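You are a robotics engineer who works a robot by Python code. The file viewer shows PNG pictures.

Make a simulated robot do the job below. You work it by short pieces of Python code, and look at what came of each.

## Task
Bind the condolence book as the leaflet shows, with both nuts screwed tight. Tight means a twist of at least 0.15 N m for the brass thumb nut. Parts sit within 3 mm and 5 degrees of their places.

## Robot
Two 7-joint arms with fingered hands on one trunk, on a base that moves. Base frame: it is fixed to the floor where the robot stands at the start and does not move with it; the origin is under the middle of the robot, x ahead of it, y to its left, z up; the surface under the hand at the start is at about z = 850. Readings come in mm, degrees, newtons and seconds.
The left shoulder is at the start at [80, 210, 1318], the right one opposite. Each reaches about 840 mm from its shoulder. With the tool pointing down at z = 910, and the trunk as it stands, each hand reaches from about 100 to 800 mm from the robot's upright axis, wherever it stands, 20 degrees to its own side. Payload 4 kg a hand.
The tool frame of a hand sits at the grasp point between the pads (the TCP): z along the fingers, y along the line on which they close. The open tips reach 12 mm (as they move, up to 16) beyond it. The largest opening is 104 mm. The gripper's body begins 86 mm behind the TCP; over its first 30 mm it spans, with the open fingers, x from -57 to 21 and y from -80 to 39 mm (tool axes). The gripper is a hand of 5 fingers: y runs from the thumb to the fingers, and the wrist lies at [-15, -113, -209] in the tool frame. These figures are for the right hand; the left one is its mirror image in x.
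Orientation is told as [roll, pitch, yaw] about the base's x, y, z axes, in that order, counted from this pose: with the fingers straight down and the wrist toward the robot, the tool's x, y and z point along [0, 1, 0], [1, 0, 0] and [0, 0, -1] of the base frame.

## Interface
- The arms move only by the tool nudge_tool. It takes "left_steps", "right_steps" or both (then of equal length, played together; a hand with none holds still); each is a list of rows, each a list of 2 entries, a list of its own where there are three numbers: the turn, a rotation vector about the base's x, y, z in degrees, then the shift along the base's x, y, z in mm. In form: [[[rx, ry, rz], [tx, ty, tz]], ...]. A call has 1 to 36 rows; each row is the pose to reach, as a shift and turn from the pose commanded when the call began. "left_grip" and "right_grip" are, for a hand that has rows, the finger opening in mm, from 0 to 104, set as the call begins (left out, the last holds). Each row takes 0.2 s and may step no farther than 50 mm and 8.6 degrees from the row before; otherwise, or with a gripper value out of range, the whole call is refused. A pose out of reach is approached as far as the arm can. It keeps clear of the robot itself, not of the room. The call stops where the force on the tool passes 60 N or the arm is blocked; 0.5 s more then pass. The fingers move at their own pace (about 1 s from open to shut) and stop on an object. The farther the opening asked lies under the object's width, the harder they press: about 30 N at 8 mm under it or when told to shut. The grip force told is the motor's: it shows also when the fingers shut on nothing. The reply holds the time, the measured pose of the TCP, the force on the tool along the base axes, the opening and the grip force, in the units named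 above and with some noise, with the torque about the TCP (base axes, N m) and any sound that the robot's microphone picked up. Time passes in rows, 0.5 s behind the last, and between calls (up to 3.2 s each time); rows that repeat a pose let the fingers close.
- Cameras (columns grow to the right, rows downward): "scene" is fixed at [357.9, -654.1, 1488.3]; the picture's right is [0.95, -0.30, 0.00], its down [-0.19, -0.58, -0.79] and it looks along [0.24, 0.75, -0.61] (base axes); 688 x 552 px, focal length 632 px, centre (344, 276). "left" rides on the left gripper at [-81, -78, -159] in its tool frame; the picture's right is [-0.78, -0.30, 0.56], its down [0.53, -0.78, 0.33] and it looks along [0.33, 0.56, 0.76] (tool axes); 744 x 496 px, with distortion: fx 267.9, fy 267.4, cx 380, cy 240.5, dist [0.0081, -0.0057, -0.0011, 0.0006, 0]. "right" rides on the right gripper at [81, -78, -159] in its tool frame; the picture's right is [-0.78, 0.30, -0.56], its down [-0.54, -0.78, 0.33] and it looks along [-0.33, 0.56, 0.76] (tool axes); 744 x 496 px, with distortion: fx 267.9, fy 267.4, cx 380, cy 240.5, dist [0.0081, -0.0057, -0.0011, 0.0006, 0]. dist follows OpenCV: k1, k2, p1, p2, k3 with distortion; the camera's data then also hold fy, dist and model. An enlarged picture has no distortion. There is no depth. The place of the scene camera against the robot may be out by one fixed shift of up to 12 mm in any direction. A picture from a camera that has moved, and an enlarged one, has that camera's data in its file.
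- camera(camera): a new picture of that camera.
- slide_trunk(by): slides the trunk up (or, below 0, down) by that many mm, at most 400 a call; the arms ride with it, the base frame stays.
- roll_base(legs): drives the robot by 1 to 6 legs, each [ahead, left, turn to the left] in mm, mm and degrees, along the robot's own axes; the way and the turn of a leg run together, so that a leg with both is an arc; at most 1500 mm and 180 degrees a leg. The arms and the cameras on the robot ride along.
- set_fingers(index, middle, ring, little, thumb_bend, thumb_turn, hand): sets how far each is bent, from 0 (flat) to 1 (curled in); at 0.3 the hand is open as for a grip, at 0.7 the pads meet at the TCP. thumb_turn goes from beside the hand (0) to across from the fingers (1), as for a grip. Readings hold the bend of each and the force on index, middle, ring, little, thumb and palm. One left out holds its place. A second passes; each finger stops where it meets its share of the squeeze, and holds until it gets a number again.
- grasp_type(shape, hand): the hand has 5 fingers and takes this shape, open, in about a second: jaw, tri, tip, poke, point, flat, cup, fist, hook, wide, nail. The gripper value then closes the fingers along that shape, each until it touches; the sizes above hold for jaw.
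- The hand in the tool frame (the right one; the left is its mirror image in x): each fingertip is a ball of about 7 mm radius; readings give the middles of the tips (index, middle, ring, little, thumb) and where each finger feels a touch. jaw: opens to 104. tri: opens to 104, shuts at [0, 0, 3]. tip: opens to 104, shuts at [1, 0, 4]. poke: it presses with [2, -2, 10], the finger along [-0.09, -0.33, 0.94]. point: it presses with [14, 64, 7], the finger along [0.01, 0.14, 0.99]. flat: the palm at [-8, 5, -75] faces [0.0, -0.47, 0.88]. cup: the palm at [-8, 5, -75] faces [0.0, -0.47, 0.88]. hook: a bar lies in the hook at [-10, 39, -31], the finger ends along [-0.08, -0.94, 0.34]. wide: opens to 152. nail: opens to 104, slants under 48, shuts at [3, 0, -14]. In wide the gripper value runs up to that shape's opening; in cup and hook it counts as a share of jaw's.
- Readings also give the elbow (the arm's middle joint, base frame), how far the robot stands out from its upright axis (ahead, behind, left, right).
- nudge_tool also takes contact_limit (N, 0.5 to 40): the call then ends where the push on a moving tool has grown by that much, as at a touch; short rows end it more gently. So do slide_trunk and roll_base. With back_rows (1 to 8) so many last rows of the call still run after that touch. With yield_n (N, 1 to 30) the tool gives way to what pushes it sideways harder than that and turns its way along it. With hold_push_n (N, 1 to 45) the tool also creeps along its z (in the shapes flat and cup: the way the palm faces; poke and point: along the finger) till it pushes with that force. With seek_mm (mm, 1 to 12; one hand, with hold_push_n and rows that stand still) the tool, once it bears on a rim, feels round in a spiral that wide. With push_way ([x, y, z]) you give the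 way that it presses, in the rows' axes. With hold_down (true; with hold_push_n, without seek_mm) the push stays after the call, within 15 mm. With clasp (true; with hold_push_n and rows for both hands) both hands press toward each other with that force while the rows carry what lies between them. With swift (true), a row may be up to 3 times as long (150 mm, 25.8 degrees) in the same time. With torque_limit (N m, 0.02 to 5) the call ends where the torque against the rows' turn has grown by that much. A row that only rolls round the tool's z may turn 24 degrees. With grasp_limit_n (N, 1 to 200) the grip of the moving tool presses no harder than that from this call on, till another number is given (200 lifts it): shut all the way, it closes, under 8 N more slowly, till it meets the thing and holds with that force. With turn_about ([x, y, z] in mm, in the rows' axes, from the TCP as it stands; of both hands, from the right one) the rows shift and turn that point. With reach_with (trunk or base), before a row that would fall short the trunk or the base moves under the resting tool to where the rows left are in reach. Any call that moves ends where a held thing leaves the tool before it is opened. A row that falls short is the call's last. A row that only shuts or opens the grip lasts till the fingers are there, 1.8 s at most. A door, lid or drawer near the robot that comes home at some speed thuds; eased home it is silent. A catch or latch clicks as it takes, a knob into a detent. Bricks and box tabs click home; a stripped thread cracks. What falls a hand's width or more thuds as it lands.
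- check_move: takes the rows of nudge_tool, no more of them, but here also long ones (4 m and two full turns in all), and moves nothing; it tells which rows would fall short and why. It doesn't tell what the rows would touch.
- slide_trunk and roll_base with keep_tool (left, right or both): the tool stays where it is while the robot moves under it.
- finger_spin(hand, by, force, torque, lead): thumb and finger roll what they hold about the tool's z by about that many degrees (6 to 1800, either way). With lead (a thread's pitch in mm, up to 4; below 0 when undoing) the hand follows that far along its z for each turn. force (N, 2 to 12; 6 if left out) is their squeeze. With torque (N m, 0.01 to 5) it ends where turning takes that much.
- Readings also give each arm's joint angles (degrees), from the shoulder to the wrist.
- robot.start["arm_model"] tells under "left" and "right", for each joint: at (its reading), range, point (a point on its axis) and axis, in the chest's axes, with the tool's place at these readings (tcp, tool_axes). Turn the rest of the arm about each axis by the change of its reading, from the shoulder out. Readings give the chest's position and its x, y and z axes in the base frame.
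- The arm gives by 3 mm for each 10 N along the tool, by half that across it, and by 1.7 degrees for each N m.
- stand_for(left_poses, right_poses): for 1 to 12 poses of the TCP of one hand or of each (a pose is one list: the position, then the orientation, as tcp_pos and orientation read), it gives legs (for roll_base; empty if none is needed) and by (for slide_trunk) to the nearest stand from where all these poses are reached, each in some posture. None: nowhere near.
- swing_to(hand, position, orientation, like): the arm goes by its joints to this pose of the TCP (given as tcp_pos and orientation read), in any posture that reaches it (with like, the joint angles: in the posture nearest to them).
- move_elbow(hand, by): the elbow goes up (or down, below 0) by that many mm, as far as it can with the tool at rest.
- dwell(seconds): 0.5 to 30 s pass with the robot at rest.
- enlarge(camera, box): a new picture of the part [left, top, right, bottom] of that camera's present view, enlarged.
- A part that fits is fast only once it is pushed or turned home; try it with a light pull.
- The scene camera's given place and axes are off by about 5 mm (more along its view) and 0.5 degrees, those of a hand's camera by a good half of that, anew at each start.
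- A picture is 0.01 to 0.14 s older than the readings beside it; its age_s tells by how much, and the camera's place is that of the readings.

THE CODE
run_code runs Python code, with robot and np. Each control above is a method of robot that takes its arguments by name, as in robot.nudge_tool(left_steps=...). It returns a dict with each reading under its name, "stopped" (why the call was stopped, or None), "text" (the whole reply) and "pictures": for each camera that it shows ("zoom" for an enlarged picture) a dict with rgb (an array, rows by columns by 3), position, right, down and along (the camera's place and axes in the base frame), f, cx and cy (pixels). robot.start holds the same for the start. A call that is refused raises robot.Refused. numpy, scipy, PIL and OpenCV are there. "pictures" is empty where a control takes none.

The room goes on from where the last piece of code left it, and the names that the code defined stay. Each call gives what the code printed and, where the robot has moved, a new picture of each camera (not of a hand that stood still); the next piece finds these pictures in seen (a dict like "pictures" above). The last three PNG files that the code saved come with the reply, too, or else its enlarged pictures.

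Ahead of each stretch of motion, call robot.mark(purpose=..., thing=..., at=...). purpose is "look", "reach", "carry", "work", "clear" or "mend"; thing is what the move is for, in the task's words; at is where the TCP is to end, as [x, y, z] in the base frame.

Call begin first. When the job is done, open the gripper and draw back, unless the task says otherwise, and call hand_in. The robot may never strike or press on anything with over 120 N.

Request:
begin()

```text
The code runs in /workdir/runs/start0.
time: 0.0
left_tcp_pos: [468.9, 230.3, 1115.0]
left_orientation: [0.0, 0.2, 0.0]
left_contact_force: [-0.1, 0.8, 0.3]
left_torque: [-0.01, -0.03, 0.03]
left_width: 103.8
left_grip_force: 0.2
left_shape: jaw
left_bend: [0.3, 0.3, 0.3, 0.3, 0.3, 0.97]
left_finger forces: [0.0, 0.0, 0.0, 0.0, 0.0, 0.0]
left_fingertips: [[-6.3, 57.6, 2.9], [10.8, 58.4, 4.3], [27.7, 60.0, 0.7], [43.2, 57.3, -18.6], [0.4, -58.8, 2.2]]
left_joint angles: [6.7, 32.5, 0.9, 118.0, 4.5, -113.6, -4.5]
left_elbow: [222.8, 225.5, 1056.4]
right_tcp_pos: [479.8, -116.3, 1185.6]
right_orientation: [-0.1, 0.2, 0.0]
right_contact_force: [-0.3, 0.3, 0.4]
right_torque: [-0.01, 0.02, 0.0]
right_width: 103.7
right_grip_force: 0.2
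right_shape: jaw
right_bend: [0.3, 0.3, 0.3, 0.3, 0.3, 0.97]
right_finger forces: [0.0, 0.1, 0.0, 0.1, 0.1, 0.1]
right_fingertips: [[5.8, 58.3, 3.0], [-11.4, 59.4, 3.6], [-27.9, 58.8, 0.4], [-43.2, 56.6, -18.6], [0.2, -58.4, 1.9]]
right_joint angles: [-41.3, 54.6, 30.9, 111.8, -36.8, -115.4, -16.3]
right_elbow: [250.0, -45.6, 1131.4]
trunk travel left (down, up): [-693.0, 147.0]
robot x, y, heading: [1.4, -2.4, -0.0]
stands out: [556.0, 270.0, 294.0, 300.0]
chest position: [2.7, 0.6, 1318.3]
chest axes: [[1.0, 0.0, -0.0025], [0.0, 1.0, -0.0006], [0.0025, 0.0006, 1.0]]
at 0 s; pictures: scene, right, left
```

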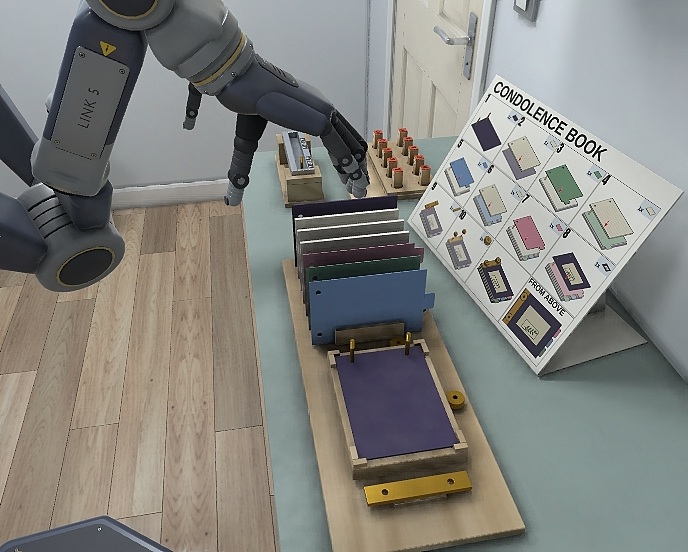

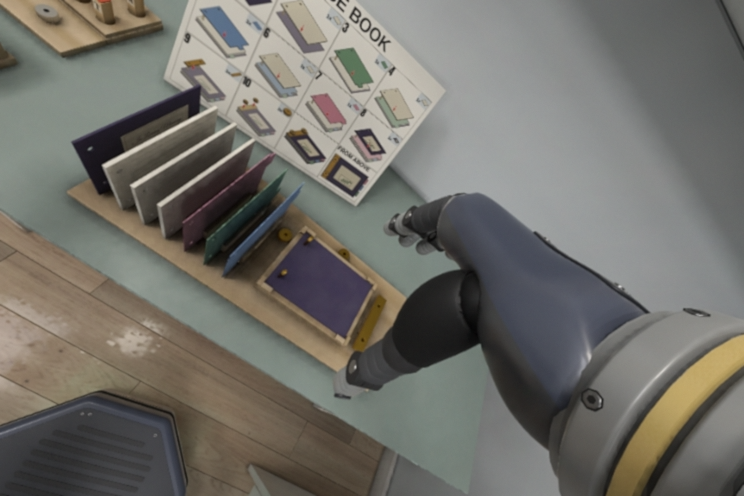

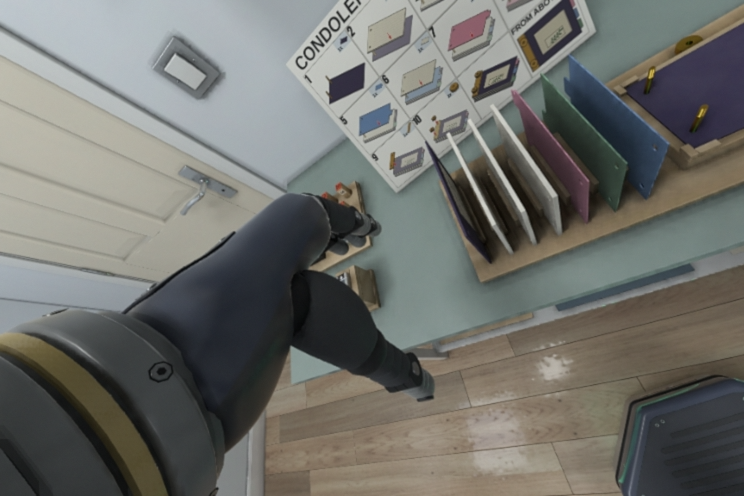

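```python
from PIL import Image
import json
print(robot.start.keys())
for k,v in robot.start['pictures'].items():
    print(k,{a:(b if a!='rgb' else b.shape) for a,b in v.items()})
print(robot.start['arm_model'])
r=robot.enlarge(camera='scene',box=[400,60,688,380])
print(r['text'])
print({a:(b if a!='rgb' else b.shape) for a,b in r['pictures']['zoom'].items()})
```

```text
dict_keys(['stopped', 'text', 'time', 'left_tcp_pos', 'left_orientation', 'left_contact_force', 'left_torque', 'left_width', 'left_grip_force', 'left_shape', 'left_bend', 'left_finger forces', 'left_fingertips', 'left_joint angles', 'left_elbow', 'right_tcp_pos', 'right_orientation', 'right_contact_force', 'right_torque', 'right_width', 'right_grip_force', 'right_shape', 'right_bend', 'right_finger forces', 'right_fingertips', 'right_joint angles', 'right_elbow', 'trunk travel left (down, up)', 'robot x, y, heading', 'stands out', 'chest position', 'chest axes', 'pictures', 'arm_model'])
scene {'position': array([ 357.9, -654.1, 1488.3]), 'right': array([ 0.9525, -0.3044,  0.    ]), 'down': array([-0.1864, -0.5833, -0.7906]), 'along': array([ 0.2407,  0.7531, -0.6123]), 'f': 632.4, 'cx': 344.0, 'cy': 276.0, 'age_s': 0.122, 'rgb': (552, 688, 3)}
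right {'position': array([ 399.8,  -36.8, 1343.4]), 'right': array([ 0.2967, -0.7762,  0.5563]), 'down': array([-0.777 , -0.5349, -0.3318]), 'along': array([ 0.5552, -0.3339, -0.7618]), 'f': 267.9, 'cx': 380.0, 'cy': 240.5, 'fy': 267.4, 'dist': array([ 0.0081, -0.0057, -0.0011,  0.0006,  0.    ]), 'model': 'radial', 'age_s': 0.035, 'rgb': (496, 744, 3)}
left {'position': array([ 389.9,  151. , 1274.3]), 'right': array([-0.2967, -0.7752, -0.5577]), 'down': array([-0.7767,  0.5357, -0.3314]), 'along': array([ 0.5557,  0.3348, -0.7611]), 'f': 267.9, 'cx': 380.0, 'cy': 240.5, 'fy': 267.4, 'dist': array([ 0.0081, -0.0057, -0.0011,  0.0006,  0.    ]), 'model': 'radial', 'age_s': 0.025, 'rgb': (496, 744, 3)}
{'left': {'at': [6.74, 32.46, 0.86, 118.0, 4.51, -113.57, -4.45], 'range': [[-107.0, 107.0], [-66.0, 124.0], [-147.0, 147.0], [2.0, 147.0], [-164.0, 164.0], [-115.0, 115.0], [-172.0, 172.0]], 'point': [[76.6, 209.2, 70.4], [76.7, 209.2, 0.4], [124.9, 214.9, -75.4], [220.6, 226.0, -263.1], [249.9, 230.6, -169.6], [349.0, 245.0, 8.1], [391.4, 245.0, -47.7]], 'axis': [[-0.0025, -0.0006, 1.0], [0.1174, -0.9931, -0.0003], [-0.5351, -0.0635, 0.8424], [0.13, -0.9915, 0.0078], [-0.4859, -0.0706, -0.8712], [0.0617, -0.997, 0.0464], [-0.6049, -0.0004, 0.7963]], 'slides': [False, False, False, False, False, False, False], 'tcp': [463.3, 230.1, -200.7], 'tool_axes': [[0.0001, 1.0, 0.0006], [1.0, -0.0001, 0.0038], [0.0038, 0.0006, -1.0]]}, 'right': {'at': [-41.31, 54.64, 30.87, 111.81, -36.78, -115.4, -16.29], 'range': [[-107.0, 107.0], [-66.0, 124.0], [-147.0, 147.0], [2.0, 147.0], [-164.0, 164.0], [-115.0, 115.0], [-172.0, 172.0]], 'point': [[76.6, -210.8, 70.2], [76.7, -210.8, 0.2], [132.0, -162.3, -51.8], [246.7, -48.0, -186.9], [271.5, -82.0, -98.3], [359.4, -133.8, 78.3], [401.7,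 -133.7, 22.6]], 'axis': [[0.0025, 0.0006, -1.0], [0.6601, -0.7511, 0.0012], [0.614, 0.5387, -0.5768], [0.3447, -0.8405, -0.4181], [0.4311, -0.2539, 0.8658], [-0.2233, -0.9598, -0.1703], [0.6048, 0.0006, -0.7964]], 'slides': [False, False, False, False, False, False, False], 'tcp': [473.7, -118.6, -130.5], 'tool_axes': [[-0.0001, 1.0, 0.0007], [1.0, 0.0001, 0.0038], [0.0038, 0.0007, -1.0]]}}
1.73 times; it has an f, cx and cy of its own
{'position': array([ 357.9, -654.1, 1488.3]), 'right': array([ 0.9525, -0.3044,  0.    ]), 'down': array([-0.1864, -0.5833, -0.7906]), 'along': array([ 0.2407,  0.7531, -0.6123]), 'f': 1090.9, 'cx': 94.6, 'cy': 372.6, 'age_s': 0.122, 'rgb': (552, 688, 3)}
at 0 s; pictures: 002_zoom.png
```

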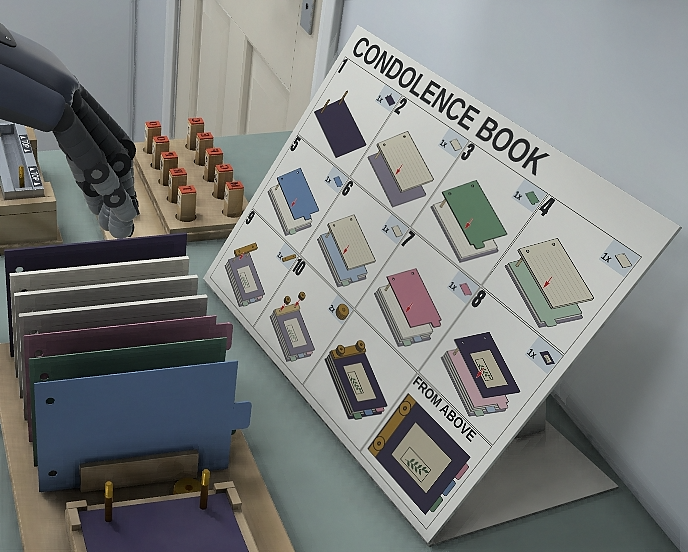

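```python
def Z(cam,box,name=None):
    r=robot.enlarge(camera=cam,box=box)
    p=r['pictures']['zoom']
    if name: Image.fromarray(p['rgb']).save(name)
    return p
z1=Z('scene',[455,85,595,215],'a.png')
z2=Z('scene',[530,140,660,310],'b.png')
z3=Z('scene',[410,150,550,290],'c.png')
```

```text
at 0 s; pictures: a.png, b.png, c.png
```

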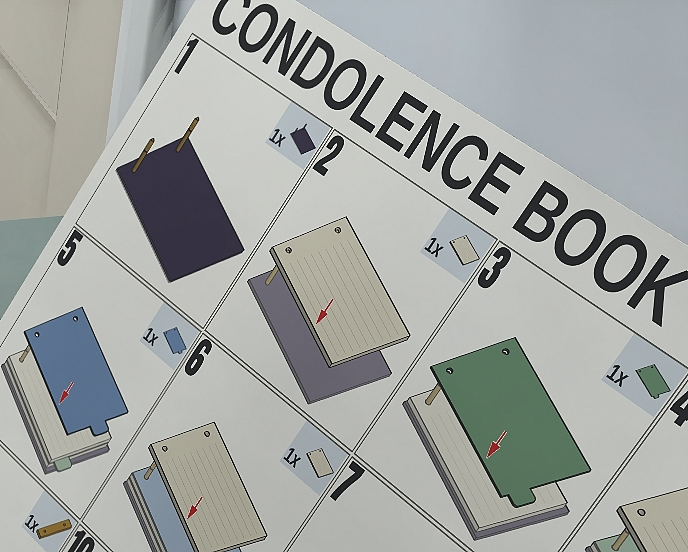

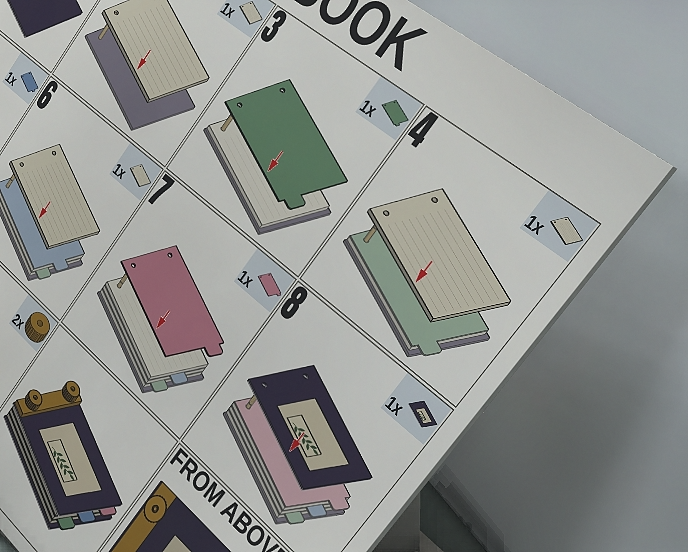

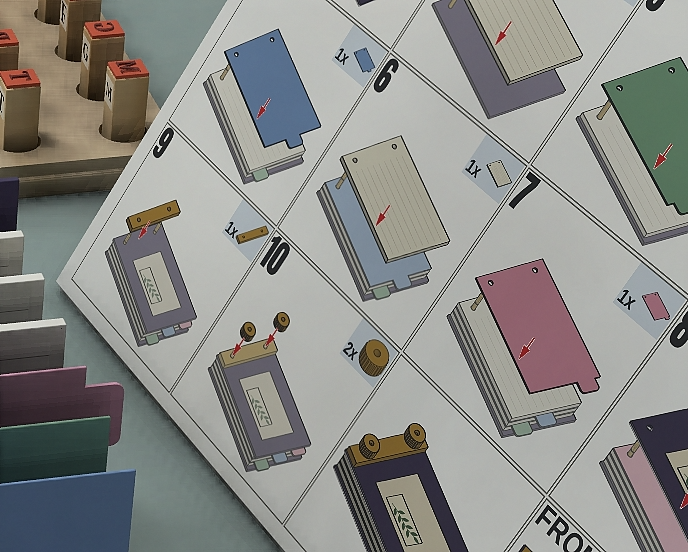

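```python
z1=Z('scene',[465,245,595,375],'a.png')
z2=Z('scene',[300,310,500,530],'b.png')
z3=Z('scene',[275,180,455,360],'c.png')
```

```text
at 0 s; pictures: a.png, b.png, c.png
```

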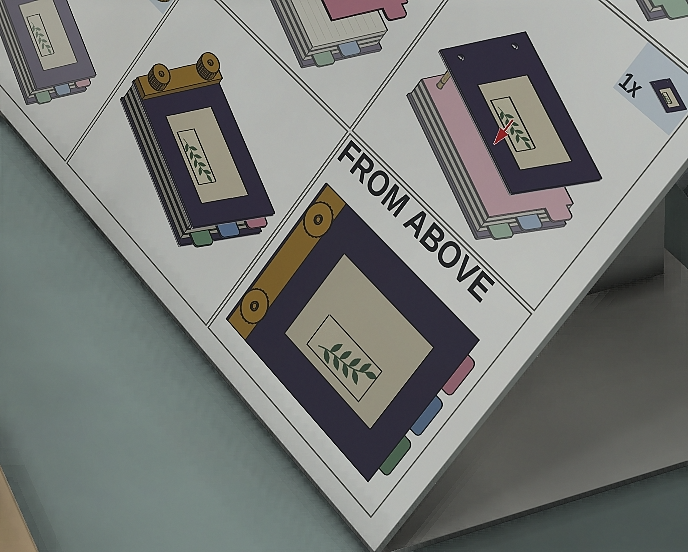

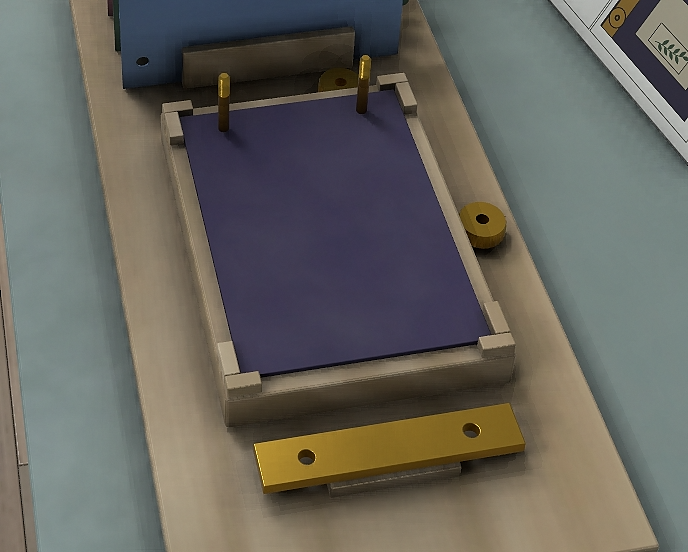

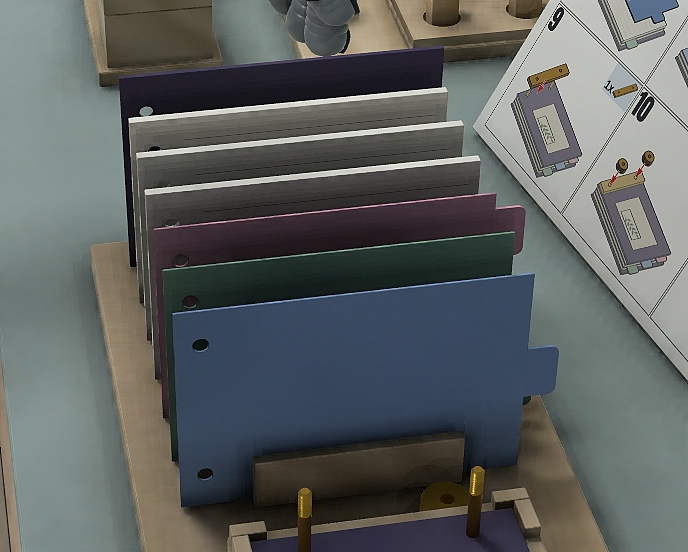

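```python
zr1=Z('right',[50,70,320,290],'a.png')
zr2=Z('right',[230,200,420,370],'b.png')
zl1=Z('left',[410,40,690,290],'c.png')
for p in (zr1,zr2,zl1): print({a:(b if a!='rgb' else b.shape) for a,b in p.items()})
```

```text
{'position': array([ 399.8,  -36.8, 1343.4]), 'right': array([ 0.2967, -0.7762,  0.5563]), 'down': array([-0.777 , -0.5349, -0.3318]), 'along': array([ 0.5552, -0.3339, -0.7618]), 'f': 605.2, 'cx': 814.9, 'cy': 386.8, 'age_s': 0.035, 'rgb': (500, 744, 3)}
{'position': array([ 399.8,  -36.8, 1343.4]), 'right': array([ 0.2967, -0.7762,  0.5563]), 'down': array([-0.777 , -0.5349, -0.3318]), 'along': array([ 0.5552, -0.3339, -0.7618]), 'f': 786.6, 'cx': 533.4, 'cy': 119.0, 'age_s': 0.035, 'rgb': (500, 744, 3)}
{'position': array([ 389.9,  151. , 1274.3]), 'right': array([-0.2967, -0.7752, -0.5577]), 'down': array([-0.7767,  0.5357, -0.3314]), 'along': array([ 0.5557,  0.3348, -0.7611]), 'f': 534.6, 'cx': 32.5, 'cy': 400.5, 'age_s': 0.025, 'rgb': (500, 744, 3)}
at 0 s; pictures: a.png, b.png, c.png
```

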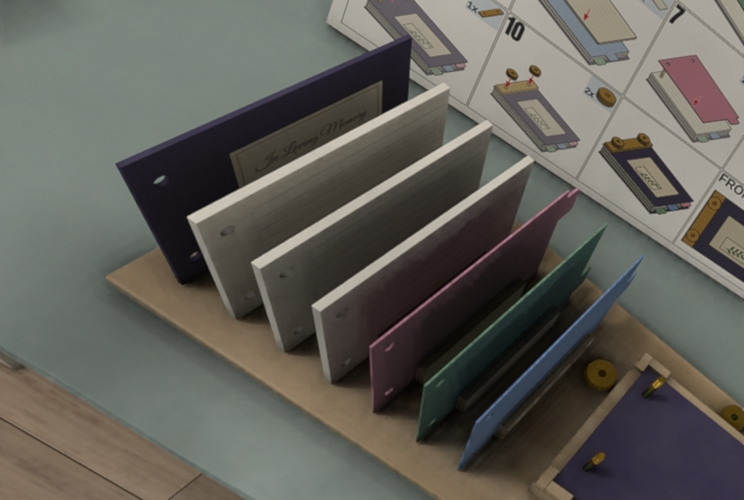

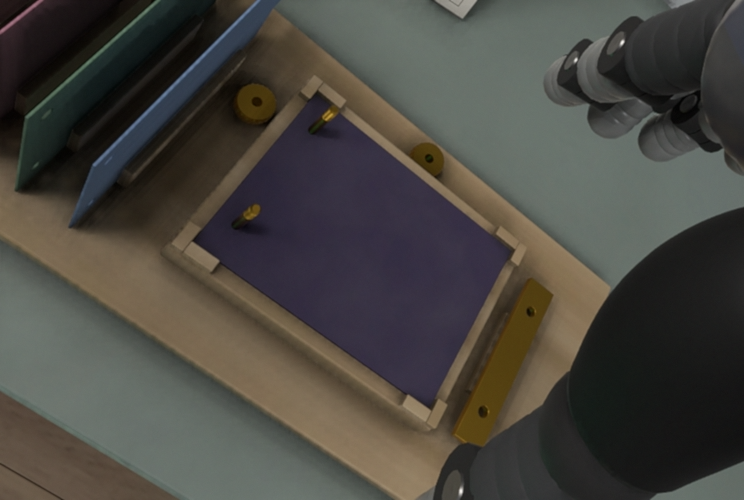

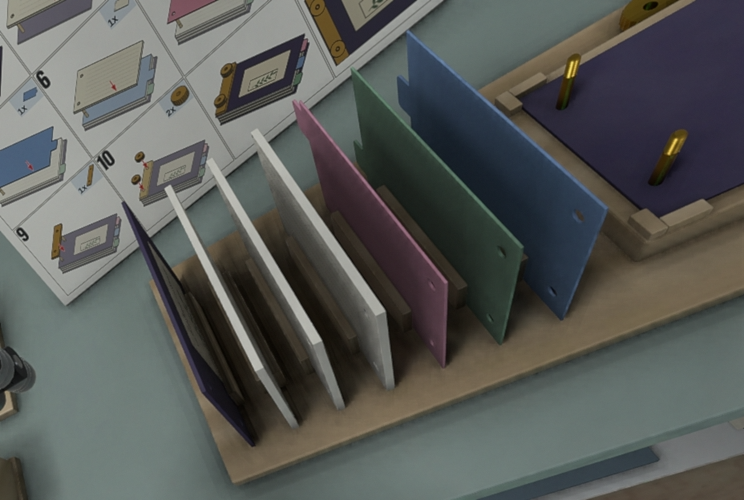

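```python
import cv2
from scipy.spatial.transform import Rotation as Rot
np.set_printoptions(precision=2,suppress=True,linewidth=150)
def ray(p,u,v):
    if 'dist' in p and p.get('dist') is not None:
        K=np.array([[p['f'],0,p['cx']],[0,p.get('fy',p['f']),p['cy']],[0,0,1]])
        x,y=cv2.undistortPoints(np.array([[[u,v]]],float),K,np.array(p['dist']))[0,0]
    else:
        x=(u-p['cx'])/p['f'];y=(v-p['cy'])/p['f']
    d=np.array(p['along'])+x*np.array(p['right'])+y*np.array(p['down'])
    return np.array(p['position'],float),d/np.linalg.norm(d)
def proj(p,X):
    X=np.atleast_2d(X)-p['position']
    c=np.stack([X@p['right'],X@p['down'],X@p['along']],1)
    if 'dist' in p and p.get('dist') is not None:
        K=np.array([[p['f'],0,p['cx']],[0,p.get('fy',p['f']),p['cy']],[0,0,1]])
        return cv2.projectPoints(c,np.zeros(3),np.zeros(3),K,np.array(p['dist']))[0][:,0]
    return np.stack([p['cx']+p['f']*c[:,0]/c[:,2],p['cy']+p['f']*c[:,1]/c[:,2]],1)
def tri(obs):
    A=np.zeros((3,3));b=np.zeros(3);rs=[ray(*o) for o in obs]
    for o,d in rs:
        M=np.eye(3)-np.outer(d,d);A+=M;b+=M@o
    X=np.linalg.solve(A,b)
    return X,[round(float(np.linalg.norm(np.cross(X-o,d))),2) for o,d in rs]
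def onz(p,u,v,z):
    o,d=ray(p,u,v);return o+d*(z-o[2])/d[2]
zs_j=Z('scene',[320,325,435,417],'a.png')
zr_j=Z('right',[245,215,365,300],'b.png')
zl_j=Z('left',[610,35,744,175],'c.png')
```

```text
at 0 s; pictures: a.png, b.png, c.png
```

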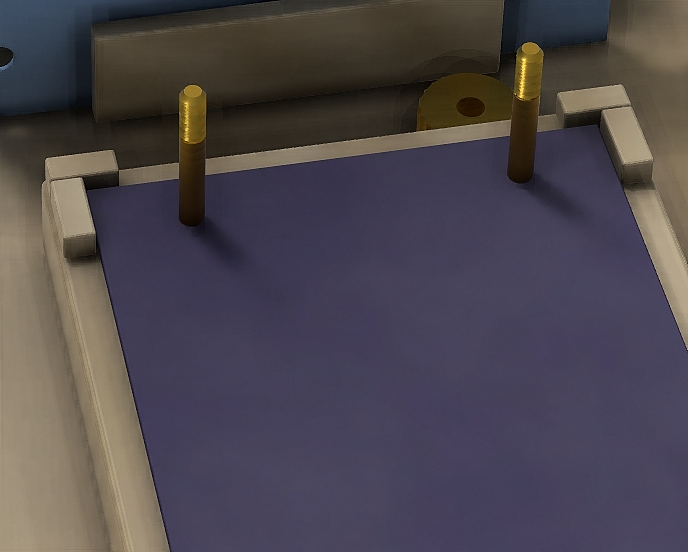

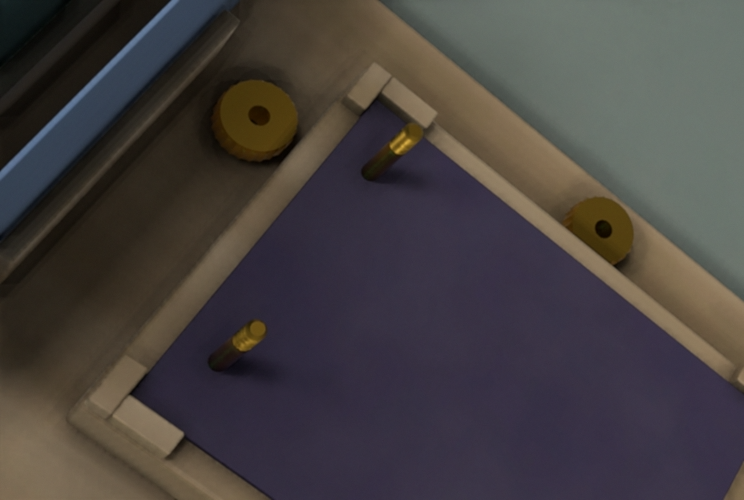

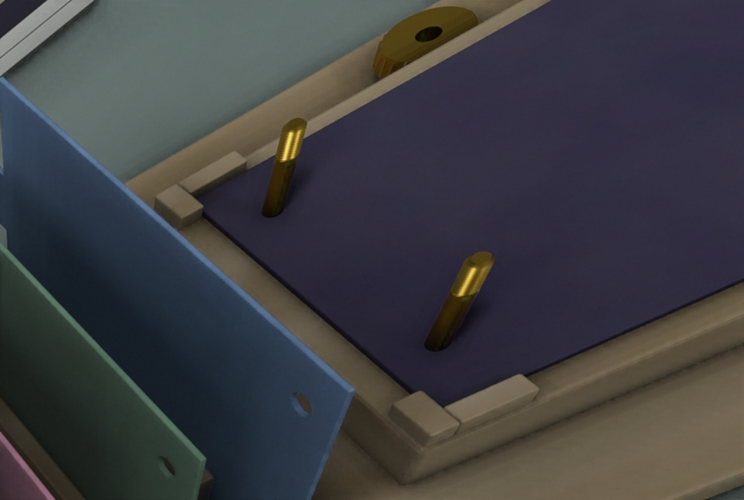

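```python
pts={
'p1top':[(zs_j,192.5,91),(zr_j,257,329),(zl_j,483,257)],
'p2top':[(zs_j,530,48),(zr_j,414,131),(zl_j,297,122)],
'p1bot':[(zs_j,191.5,218),(zr_j,218,362),(zl_j,437,343)],
'p2bot':[(zs_j,520,175),(zr_j,370,173),(zl_j,272,211)],
'nutA':[(zs_j,470,107),(zr_j,259,115)],
'nutB':[(zr_j,603,229),(zl_j,429,34)],
}
for k,o in pts.items():
    print(k,tri(o),'hands only',tri([x for x in o if x[0] is not zs_j]) if len([x for x in o if x[0] is not zs_j])>1 else '')
zs_r=Z('scene',[280,185,450,355],'a.png')
zr_r=Z('right',[160,140,320,285],'b.png')
zl_r=Z('left',[500,50,680,230],'c.png')
```

```text
p1top (array([551.01, -89.2 , 923.07]), [2.0, 2.07, 1.15]) hands only (array([550.09, -87.34, 927.84]), [0.75, 0.75])
p2top (array([626.28, -98.99, 923.84]), [2.87, 2.15, 1.21]) hands only (array([625.64, -97.53, 927.62]), [0.61, 0.61])
p1bot (array([551.22, -89.05, 883.93]), [1.97, 1.92, 1.07]) hands only (array([550.49, -87.37, 888.63]), [0.65, 0.65])
p2bot (array([626.64, -98.93, 884.47]), [2.8, 2.04, 0.99]) hands only (array([626.71, -97.98, 887.23]), [0.61, 0.61])
nutA (array([630.33, -61.35, 869.71]), [2.62, 2.62]) hands only 
nutB (array([ 661.27, -178.57,  874.63]), [0.66, 0.66]) hands only (array([ 661.27, -178.57,  874.63]), [0.66, 0.66])
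at 0 s; pictures: a.png, b.png, c.png
```

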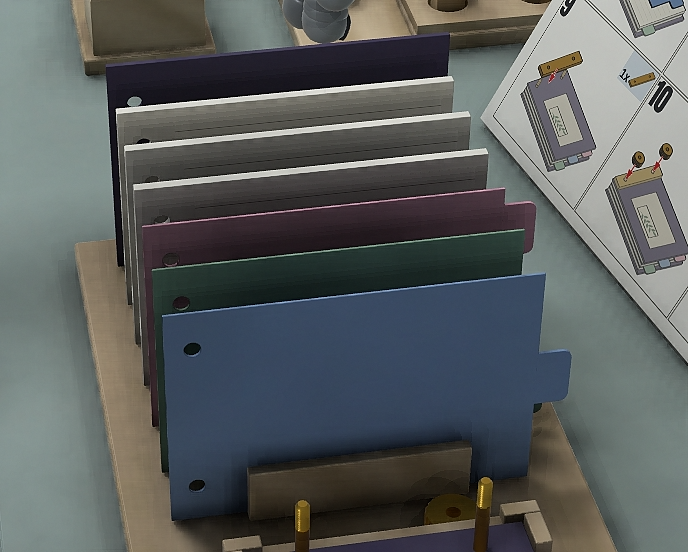

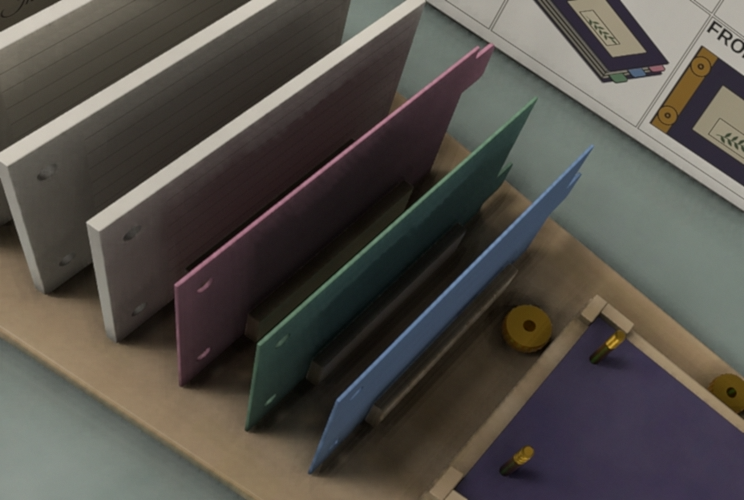

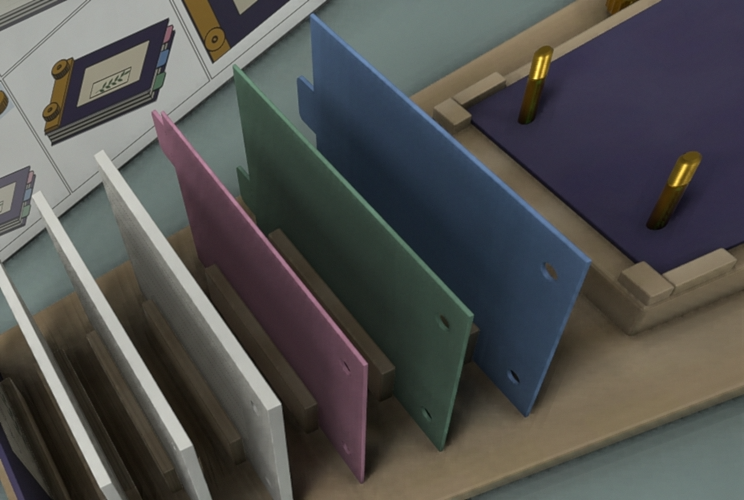

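```python
pts2={
'blueTL':[(zs_r,162,315),(zr_r,336,401),(zl_r,589,261)],
'blueTR':[(zs_r,545,275),(zr_r,593,146),(zl_r,313,15)],
'blueBL':[(zs_r,171,520),(zr_r,310,472),(zl_r,528,415)],
'blueH1':[(zs_r,192,349),(zr_r,357,394),(zl_r,549,270)],
'blueH2':[(zs_r,197,485),(zl_r,514,376)],
'greenTL':[(zs_r,152,269),(zr_r,259,343),(zl_r,472,315)],
'greenTR':[(zs_r,524,230),(zr_r,535,98),(zl_r,235,65)],
'greenBL':[(zr_r,247,429),(zl_r,442,449)],
'pinkTL':[(zs_r,142,226),(zr_r,177,285),(zl_r,365,364)],
'pinkTR':[(zs_r,505,189),(zr_r,477,47),(zl_r,164,112)],
'pinkBL':[(zr_r,181,384),(zl_r,363,481)],
'w1TL':[(zs_r,133.5,187),(zr_r,94,226),(zl_r,275,406)],
'w1TR':[(zs_r,487,151),(zl_r,99,152),(zr1,531,159)],
'w2TL':[(zs_r,124.5,148),(zr1,256,266),(zl1,317,344)],
'w2TR':[(zs_r,470,114),(zr1,489,123),(zl1,211,160)],
'w3TL':[(zs_r,116,110),(zr1,192,219),(zl1,259,371)],
'w3TR':[(zs_r,453,78),(zr1,446,86),(zl1,169,186)],
'covTL':[(zs_r,107,66),(zr1,118,165),(zl1,203,392)],
'covTR':[(zs_r,449,34),(zr1,410,38),(zl1,125,203)],
'boardNL':[(zs_r,75,243),(zr1,107,278),(zl1,235,482)],
}
for k,o in pts2.items():
    h=[x for x in o if x[0] is not zs_r]
    print(k,tri(o),'hands only',tri(h) if len(h)>1 else '')
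```

```text
blueTL (array([514.78, -15.26, 972.32]), [2.18, 2.43, 1.65]) hands only (array([513.53, -13.63, 978.55]), [0.57, 0.57])
blueTR (array([675.96, -37.18, 973.05]), [4.24, 3.04, 1.37]) hands only (array([676.26, -36.41, 975.93]), [0.92, 0.92])
blueBL (array([514.82, -17.22, 858.66]), [2.29, 2.95, 1.44]) hands only (array([513.95, -15.75, 865.95]), [1.34, 1.34])
blueH1 (array([526.94, -17.72, 953.15]), [2.48, 1.83, 1.33]) hands only (array([526.72, -16.75, 957.12]), [0.33, 0.33])
blueH2 (array([525.81, -19.27, 876.79]), [1.04, 1.04]) hands only 
greenTL (array([519.48,  16.67, 972.03]), [2.58, 2.91, 1.57]) hands only (array([518.34,  17.81, 978.34]), [1.05, 1.05])
greenTR (array([680.03,  -4.84, 973.11]), [4.14, 2.76, 1.71]) hands only (array([679.3 ,  -3.96, 977.08]), [0.63, 0.63])
greenBL (array([518.36,  15.94, 866.12]), [1.22, 1.22]) hands only (array([518.36,  15.94, 866.12]), [1.22, 1.22])
pinkTL (array([523.93,  48.74, 971.34]), [2.87, 2.78, 1.48]) hands only (array([523.08,  49.33, 977.18]), [0.87, 0.87])
pinkTR (array([684.6 ,  27.01, 972.73]), [4.29, 3.3, 1.48]) hands only (array([683.48,  27.75, 977.19]), [1.07, 1.07])
pinkBL (array([522.49,  47.7 , 866.67]), [1.29, 1.29]) hands only (array([522.49,  47.7 , 866.67]), [1.29, 1.29])
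w1TL (array([528.03,  79.14, 971.07]), [3.01, 3.09, 1.56]) hands only (array([526.84,  79.33, 977.71]), [1.04, 1.04])
w1TR (array([688.79,  57.25, 972.97]), [4.6, 1.93, 2.8]) hands only (array([688.88,  57.67, 976.27]), [0.5, 0.5])
w2TL (array([532.31, 112.16, 969.7 ]), [2.83, 2.9, 1.23]) hands only (array([531.42, 111.87, 975.28]), [1.14, 1.14])
w2TR (array([693.14,  89.36, 972.28]), [4.35, 3.38, 1.37]) hands only (array([692.17,  89.59, 976.53]), [1.15, 1.15])
w3TL (array([536.86, 144.98, 969.58]), [3.14, 3.44, 1.21]) hands only (array([535.93, 144.2 , 975.49]), [1.58, 1.58])
w3TR (array([697.3 , 121.13, 972.77]), [4.64, 3.27, 1.75]) hands only (array([696.1 , 121.1 , 977.42]), [0.88, 0.88])
covTL (array([540.98, 177.7 , 974.31]), [3.5, 3.37, 1.62]) hands only (array([539.29, 176.01, 981.99]), [1.07, 1.07])
covTR (array([707.49, 152.35, 977.6 ]), [4.71, 3.6, 1.23]) hands only (array([707.97, 152.46, 980.44]), [1.25, 1.25])
boardNL (array([523.36, 202.87, 854.07]), [2.44, 3.12, 1.4]) hands only (array([521.85, 200.61, 863.31]), [1.36, 1.36])
at 0 s; pictures: none, as the robot has not moved
```

```python
S0=robot.start['pictures']
zr_e=Z('right',[0,200,500,496],'a.png')
zl_e=Z('left',[260,150,744,496],'b.png')
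zr_l=Z('right',[150,0,470,220],'c.png')
```

```text
at 0 s; pictures: a.png, b.png, c.png
```

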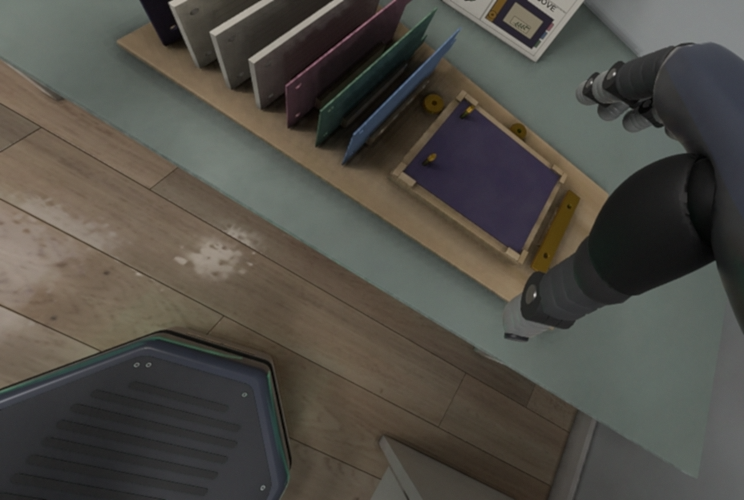

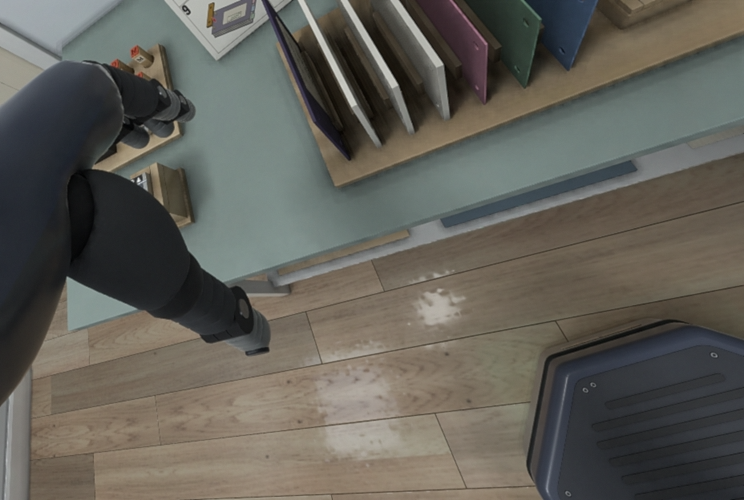

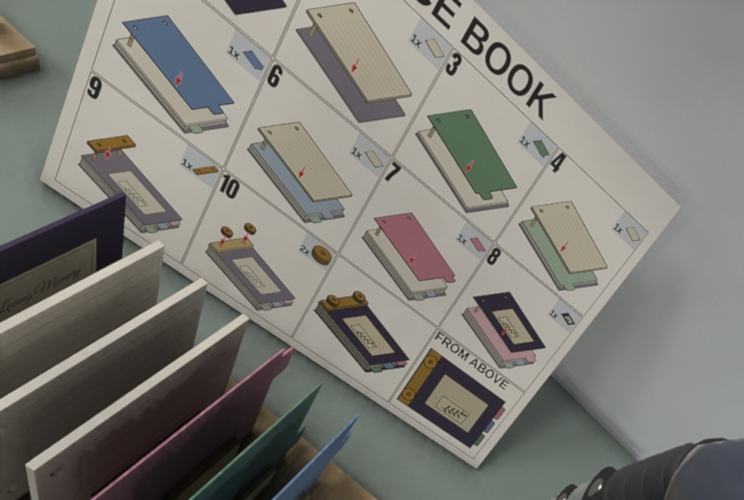

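```python
sc,rc,lc=S0['scene'],S0['right'],S0['left']
print('leaf BL',tri([(sc,408,221),(zr_l,40,179),(lc,396,193)]))
print('leaf BR',tri([(sc,538,376),(zr_l,476,468)]))
print('leaf TR',tri([(sc,683,192),(zr_l,680,206)]))
print('leaf TL',tri([(sc,496,75),(lc,286,64)]))
for uv in [(0,58),(300,243),(480,350),(697,478),(720,350)]: print('table edge R',onz(zr_e,*uv,852))
for uv in [(68,331),(400,230),(744,121),(62,55)]: print('table edge L',onz(zl_e,*uv,852))
for uv in [(262,420),(275,552),(250,200)]: print('table edge S',onz(sc,*uv,845))
for uv in [(576,412),(552,490)]: print('wall floor R',onz(zr_e,*uv,0))
for z in (0,200,400,450,600): print('thing',z,onz(zr_e,383,437,z),onz(zr_e,520,499,z),onz(zr_e,370,499,z))
for uv in [(165,330),(275,362),(292,465),(0,385)]: print('base',onz(zr_e,*uv,200))
print('wall/table back',onz(zr_l,555,375,852),onz(zr_l,650,470,852))
print('leg',onz(zl_e,290,290,0),'drawer',onz(zl_e,442,224,800),onz(zl_e,636,168,800))
zb=Z('scene',[345,440,485,530],'a.png')
zrb=Z('right',[310,270,410,370],'b.png')
zw=Z('right',[90,95,270,245],'c.png')
```

```text
leaf BL (array([780.38, 263.13, 847.33]), [5.04, 3.73, 1.35])
leaf BR (array([ 797.71, -161.08,  850.37]), [3.54, 3.54])
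leaf TR (array([ 941.83, -152.77, 1112.93]), [5.47, 5.47])
leaf TL (array([ 920.02,  264.98, 1110.78]), [5.66, 5.66])
table edge R [472.04 245.76 852.  ]
table edge R [432.66 -26.48 852.  ]
table edge R [ 403.27 -252.73  852.  ]
table edge R [ 354.32 -637.39  852.  ]
table edge R [ 524.98 -665.96  852.  ]
table edge L [522.57 643.13 852.  ]
table edge L [457.19 171.7  852.  ]
table edge L [427.13 -65.2  852.  ]
table edge L [1066.75  570.76  852.  ]
table edge S [ 418.59 -118.44  845.  ]
table edge S [ 395.14 -296.79  845.  ]
table edge S [509.02 425.9  845.  ]
wall floor R [  342.6  -1045.61     0.  ]
wall floor R [  136.8  -1025.77    -0.  ]
thing 0 [ 152.68 -454.7     0.  ] [  99.89 -920.77    0.  ] [  34.97 -490.89    0.  ]
thing 200 [ 189.47 -392.49  200.  ] [ 144.54 -789.17  200.  ] [  89.29 -423.29  200.  ]
thing 400 [ 226.26 -330.27  400.  ] [ 189.19 -657.57  400.  ] [ 143.6  -355.68  400.  ]
thing 450 [ 235.46 -314.72  450.  ] [ 200.35 -624.67  450.  ] [ 157.18 -338.78  450.  ]
thing 600 [ 263.05 -268.06  600.  ] [ 233.84 -525.97  600.  ] [ 197.91 -288.08  600.  ]
base [255.44  95.25 200.  ]
base [ 258.36 -108.35  200.  ]
base [ 113.45 -242.81  200.  ]
base [128.99 234.95 200.  ]
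wall/table back [ 996.66 -198.89  852.  ] [ 970.62 -372.61  852.  ]
leg [569.27 597.93   0.  ] drawer [453.88 136.18 800.  ] [431.26 -17.41 800.  ]
at 0 s; pictures: a.png, b.png, c.png
```

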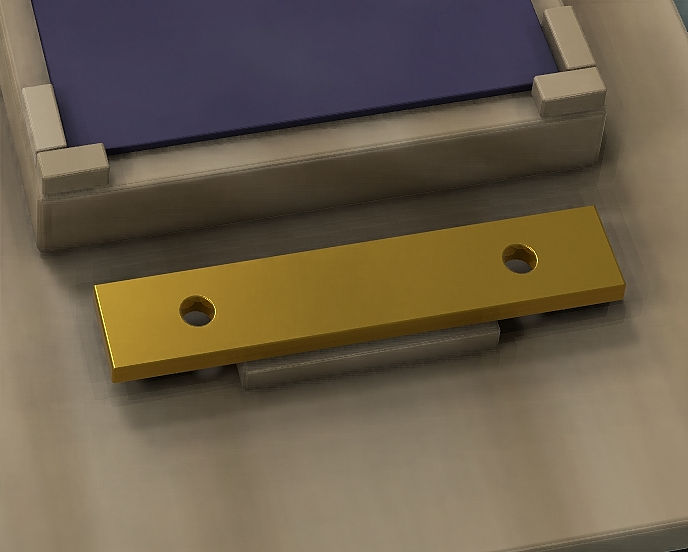

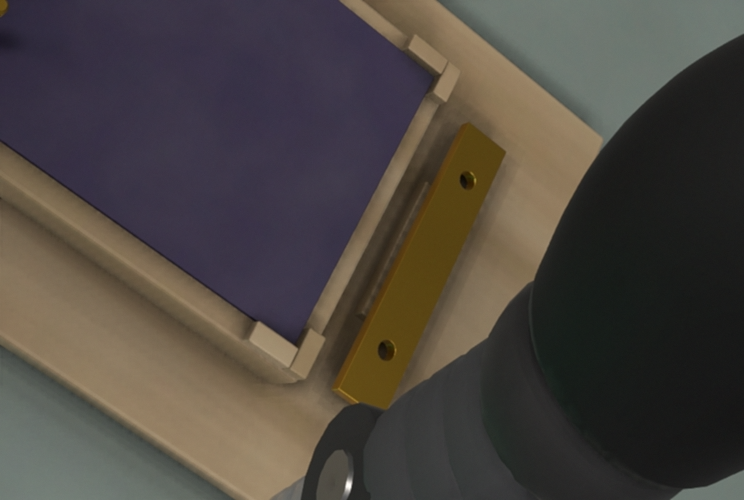

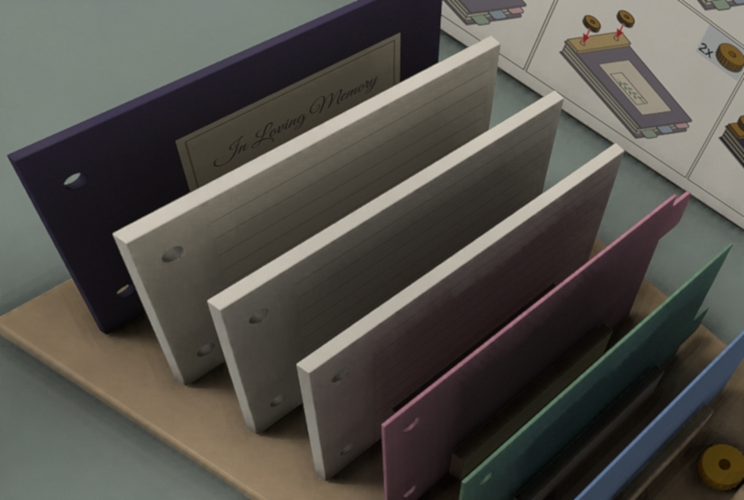

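```python
from scipy.optimize import least_squares
AM=robot.start['arm_model']
def rv(a): return Rot.from_rotvec(a).as_matrix()
def _rod(ax,t):
    K=np.array([[0,-ax[2],ax[1]],[ax[2],0,-ax[0]],[-ax[1],ax[0],0]]);return np.eye(3)+np.sin(t)*K+(1-np.cos(t))*K@K
_M={h:dict(at=np.array(AM[h]['at']),pt=np.array(AM[h]['point']),ax=np.array([np.array(a)/np.linalg.norm(a) for a in AM[h]['axis']]),tcp=np.array(AM[h]['tcp']),R=np.array(AM[h]['tool_axes']).T,rng=np.array(AM[h]['range'])) for h in AM}
def fk(h,q,full=False):
    m=_M[h];R=np.eye(3);t=np.zeros(3);P=[];A=[]
    for i in range(7):
        P.append(R@m['pt'][i]+t);A.append(R@m['ax'][i])
        Ri=_rod(m['ax'][i],np.radians(q[i]-m['at'][i]))
        t=t+R@(m['pt'][i]-Ri@m['pt'][i]);R=R@Ri
    if full: return R@m['tcp']+t,R@m['R'],np.array(P),np.array(A)
    return R@m['tcp']+t,R@m['R']
R0=np.array([[0,1,0],[1,0,0],[0,0,-1.]]).T
def ori2R(o): return Rot.from_euler('xyz',o,degrees=True).as_matrix()@R0
def R2ori(R): return Rot.from_matrix(R@R0.T).as_euler('xyz',degrees=True)
def ik(h,p,R,q0,it=60,center=0.0):
    m=_M[h];q=np.array(q0,float);lo,hi=m['rng'][:,0]+2,m['rng'][:,1]-2
    for k in range(it):
        pp,RR,P,A=fk(h,q,True)
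        e=np.r_[(p-pp)/300,Rot.from_matrix(R@RR.T).as_rotvec()]
        J=np.vstack([np.cross(A,pp-P).T/300,A.T])
        if np.linalg.norm(e)<1e-3 and (center==0 or k>it-3): break
        free=np.ones(7,bool)
        for _ in range(3):
            Jf=J*free
            Jp=Jf.T@np.linalg.inv(Jf@Jf.T+2e-3*np.eye(6))
            dq=Jp@e
            if center and k<it-6:
                s=(q-(lo+hi)/2)/((hi-lo)/2);g=-center*s**5*free
                dq+=g-np.linalg.pinv(Jf)@(Jf@g)
            dq=np.degrees(dq);n=np.abs(dq).max()
            if n>15:dq*=15/n
            bad=((q+dq<lo)|(q+dq>hi))&free&((q<=lo+1e-6)|(q>=hi-1e-6))
            if not bad.any():break
            free&=~bad
        q=np.clip(q+dq,lo,hi)
    pp,RR=fk(h,q)
    return q,np.linalg.norm(p-pp),np.degrees(Rot.from_matrix(R@RR.T).magnitude())
def margin(h,q): 
    r=_M[h]['rng'];return np.minimum(q-r[:,0],r[:,1]-q).min()
def toch(stand,p,R):
    x,y,hd,z=stand;Rz=rv([0,0,np.radians(hd)]);return Rz.T@(np.array(p)-[x,y,z]),Rz.T@R
def best_ik(h,stand,p,R,n=8,seed=0):
    rs=np.random.RandomState(seed);pc,Rc=toch(stand,p,R);out=[]
    for i in range(n):
        r=_M[h]['rng'];q0=_M[h]['at'] if i==0 else rs.uniform(r[:,0]*.7,r[:,1]*.7)
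        q,ep,er=ik(h,pc,Rc,q0,center=0.3)
        if ep<2 and er<1: out.append((margin(h,q),q))
    out.sort(key=lambda a:-a[0]);return out
YAW=-7.7
U=np.array([np.cos(np.radians(YAW)),np.sin(np.radians(YAW)),0]);V=np.array([-U[1],U[0],0]);W=np.array([0,0,1.])
def frame(y,z): 
    y=y/np.linalg.norm(y);z=z-y*(z@y);z/=np.linalg.norm(z);return np.stack([np.cross(y,z),y,z],1)
import time
t0=time.time()
for phi in (35,45,55,65):
    c,s=np.cos(np.radians(phi)),np.sin(np.radians(phi))
    Rr=frame(V,-c*U-s*W);Rj=frame(-W,c*V-s*U)
    for stand in [(0,0,0,1318),(150,0,0,1318),(200,0,0,1318),(200,-100,30,1318),(150,-150,45,1318),(150,0,0,1200)]:
        res=[]
        for p,R in [((660,-35,962),Rr),((690,160,962),Rr),((615,-235,930),Rj)]:
            o=best_ik('right',stand,p,R,n=4)
            res.append((round(o[0][0]),np.round(o[0][1]).astype(int).tolist()) if o else None)
        print(phi,stand,res)
print(time.time()-t0)
```

```text
35 (0, 0, 0, 1318) [None, None, None]
35 (150, 0, 0, 1318) [None, None, (14, [35, 62, -95, 18, -57, 101, -138])]
35 (200, 0, 0, 1318) [None, None, (19, [51, 61, -98, 41, -62, 96, -130])]
35 (200, -100, 30, 1318) [(35, [50, 65, -104, 53, -39, 80, 134]), None, (11, [23, 70, 125, 71, -89, -104, -10])]
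35 (150, -150, 45, 1318) [(32, [62, 65, -101, 46, -39, 83, 132]), None, (10, [39, 70, 124, 67, -88, -105, -6])]
35 (150, 0, 0, 1200) [None, None, (13, [48, 75, -98, 44, -50, 102, -121])]
45 (0, 0, 0, 1318) [None, None, None]
45 (150, 0, 0, 1318) [None, None, None]
45 (200, 0, 0, 1318) [(25, [11, 67, -92, 29, -47, 90, 123]), None, (13, [42, 62, -98, 32, -63, 102, -139])]
45 (200, -100, 30, 1318) [(38, [55, 68, -106, 64, -44, 70, 134]), (23, [13, 67, -90, 25, -41, 72, 136]), (14, [93, 63, -113, 66, -61, 88, -127])]
45 (150, -150, 45, 1318) [(39, [67, 68, -104, 58, -43, 73, 133]), (11, [22, 67, -82, 13, -45, 78, 132]), (9, [37, 69, 121, 62, -92, -106, -7])]
45 (150, 0, 0, 1200) [(13, [5, 80, -91, 19, -41, 102, 128]), None, (6, [39, 76, -100, 33, -51, 109, -131])]
55 (0, 0, 0, 1318) [None, None, None]
55 (150, 0, 0, 1318) [(18, [6, 69, -86, 20, -54, 89, 117]), None, None]
55 (200, 0, 0, 1318) [(36, [19, 69, -95, 46, -52, 79, 125]), None, (8, [32, 63, -101, 21, -62, 107, -149])]
55 (200, -100, 30, 1318) [(37, [58, 72, -109, 74, -48, 59, 135]), (39, [14, 55, -51, 41, 88, -74, -34]), (21, [85, 63, -111, 61, -64, 94, -132])]
55 (150, -150, 45, 1318) [(36, [71, 73, -108, 69, -47, 62, 133]), (31, [31, 70, -93, 33, -46, 64, 137]), (11, [96, 64, -112, 56, -60, 94, -134])]
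55 (150, 0, 0, 1200) [(26, [14, 83, -94, 37, -42, 89, 129]), None, (2, [27, 81, -132, 21, -25, 113, -147])]
65 (0, 0, 0, 1318) [None, None, None]
65 (150, 0, 0, 1318) [(38, [16, 70, -90, 40, -58, 76, 121]), None, None]
65 (200, 0, 0, 1318) [(44, [25, 70, -96, 59, -59, 69, 128]), (19, [-15, 71, -85, 21, -56, 68, 128]), (2, [21, 62, -92, 9, -75, 113, -160])]
65 (200, -100, 30, 1318) [(40, [64, 49, -82, 84, 89, -75, -33]), (46, [19, 54, -57, 53, 82, -69, -29]), (17, [78, 63, -110, 57, -66, 98, -138])]
65 (150, -150, 45, 1318) [(34, [73, 78, -112, 79, -50, 50, 134]), (45, [32, 56, -54, 47, 83, -70, -32]), (16, [89, 64, -110, 52, -63, 99, -140])]
65 (150, 0, 0, 1200) [(36, [20, 85, -94, 51, -47, 79, 130]), None, None]
5.66159987449646
at 0 s; pictures: none, as the robot has not moved
```

```python
zt=Z('right',[200,400,420,496],'a.png')
zu=Z('left',[400,230,744,400],'b.png')
zv=Z('scene',[0,0,344,300],'c.png')
```

```text
at 0 s; pictures: a.png, b.png, c.png
```

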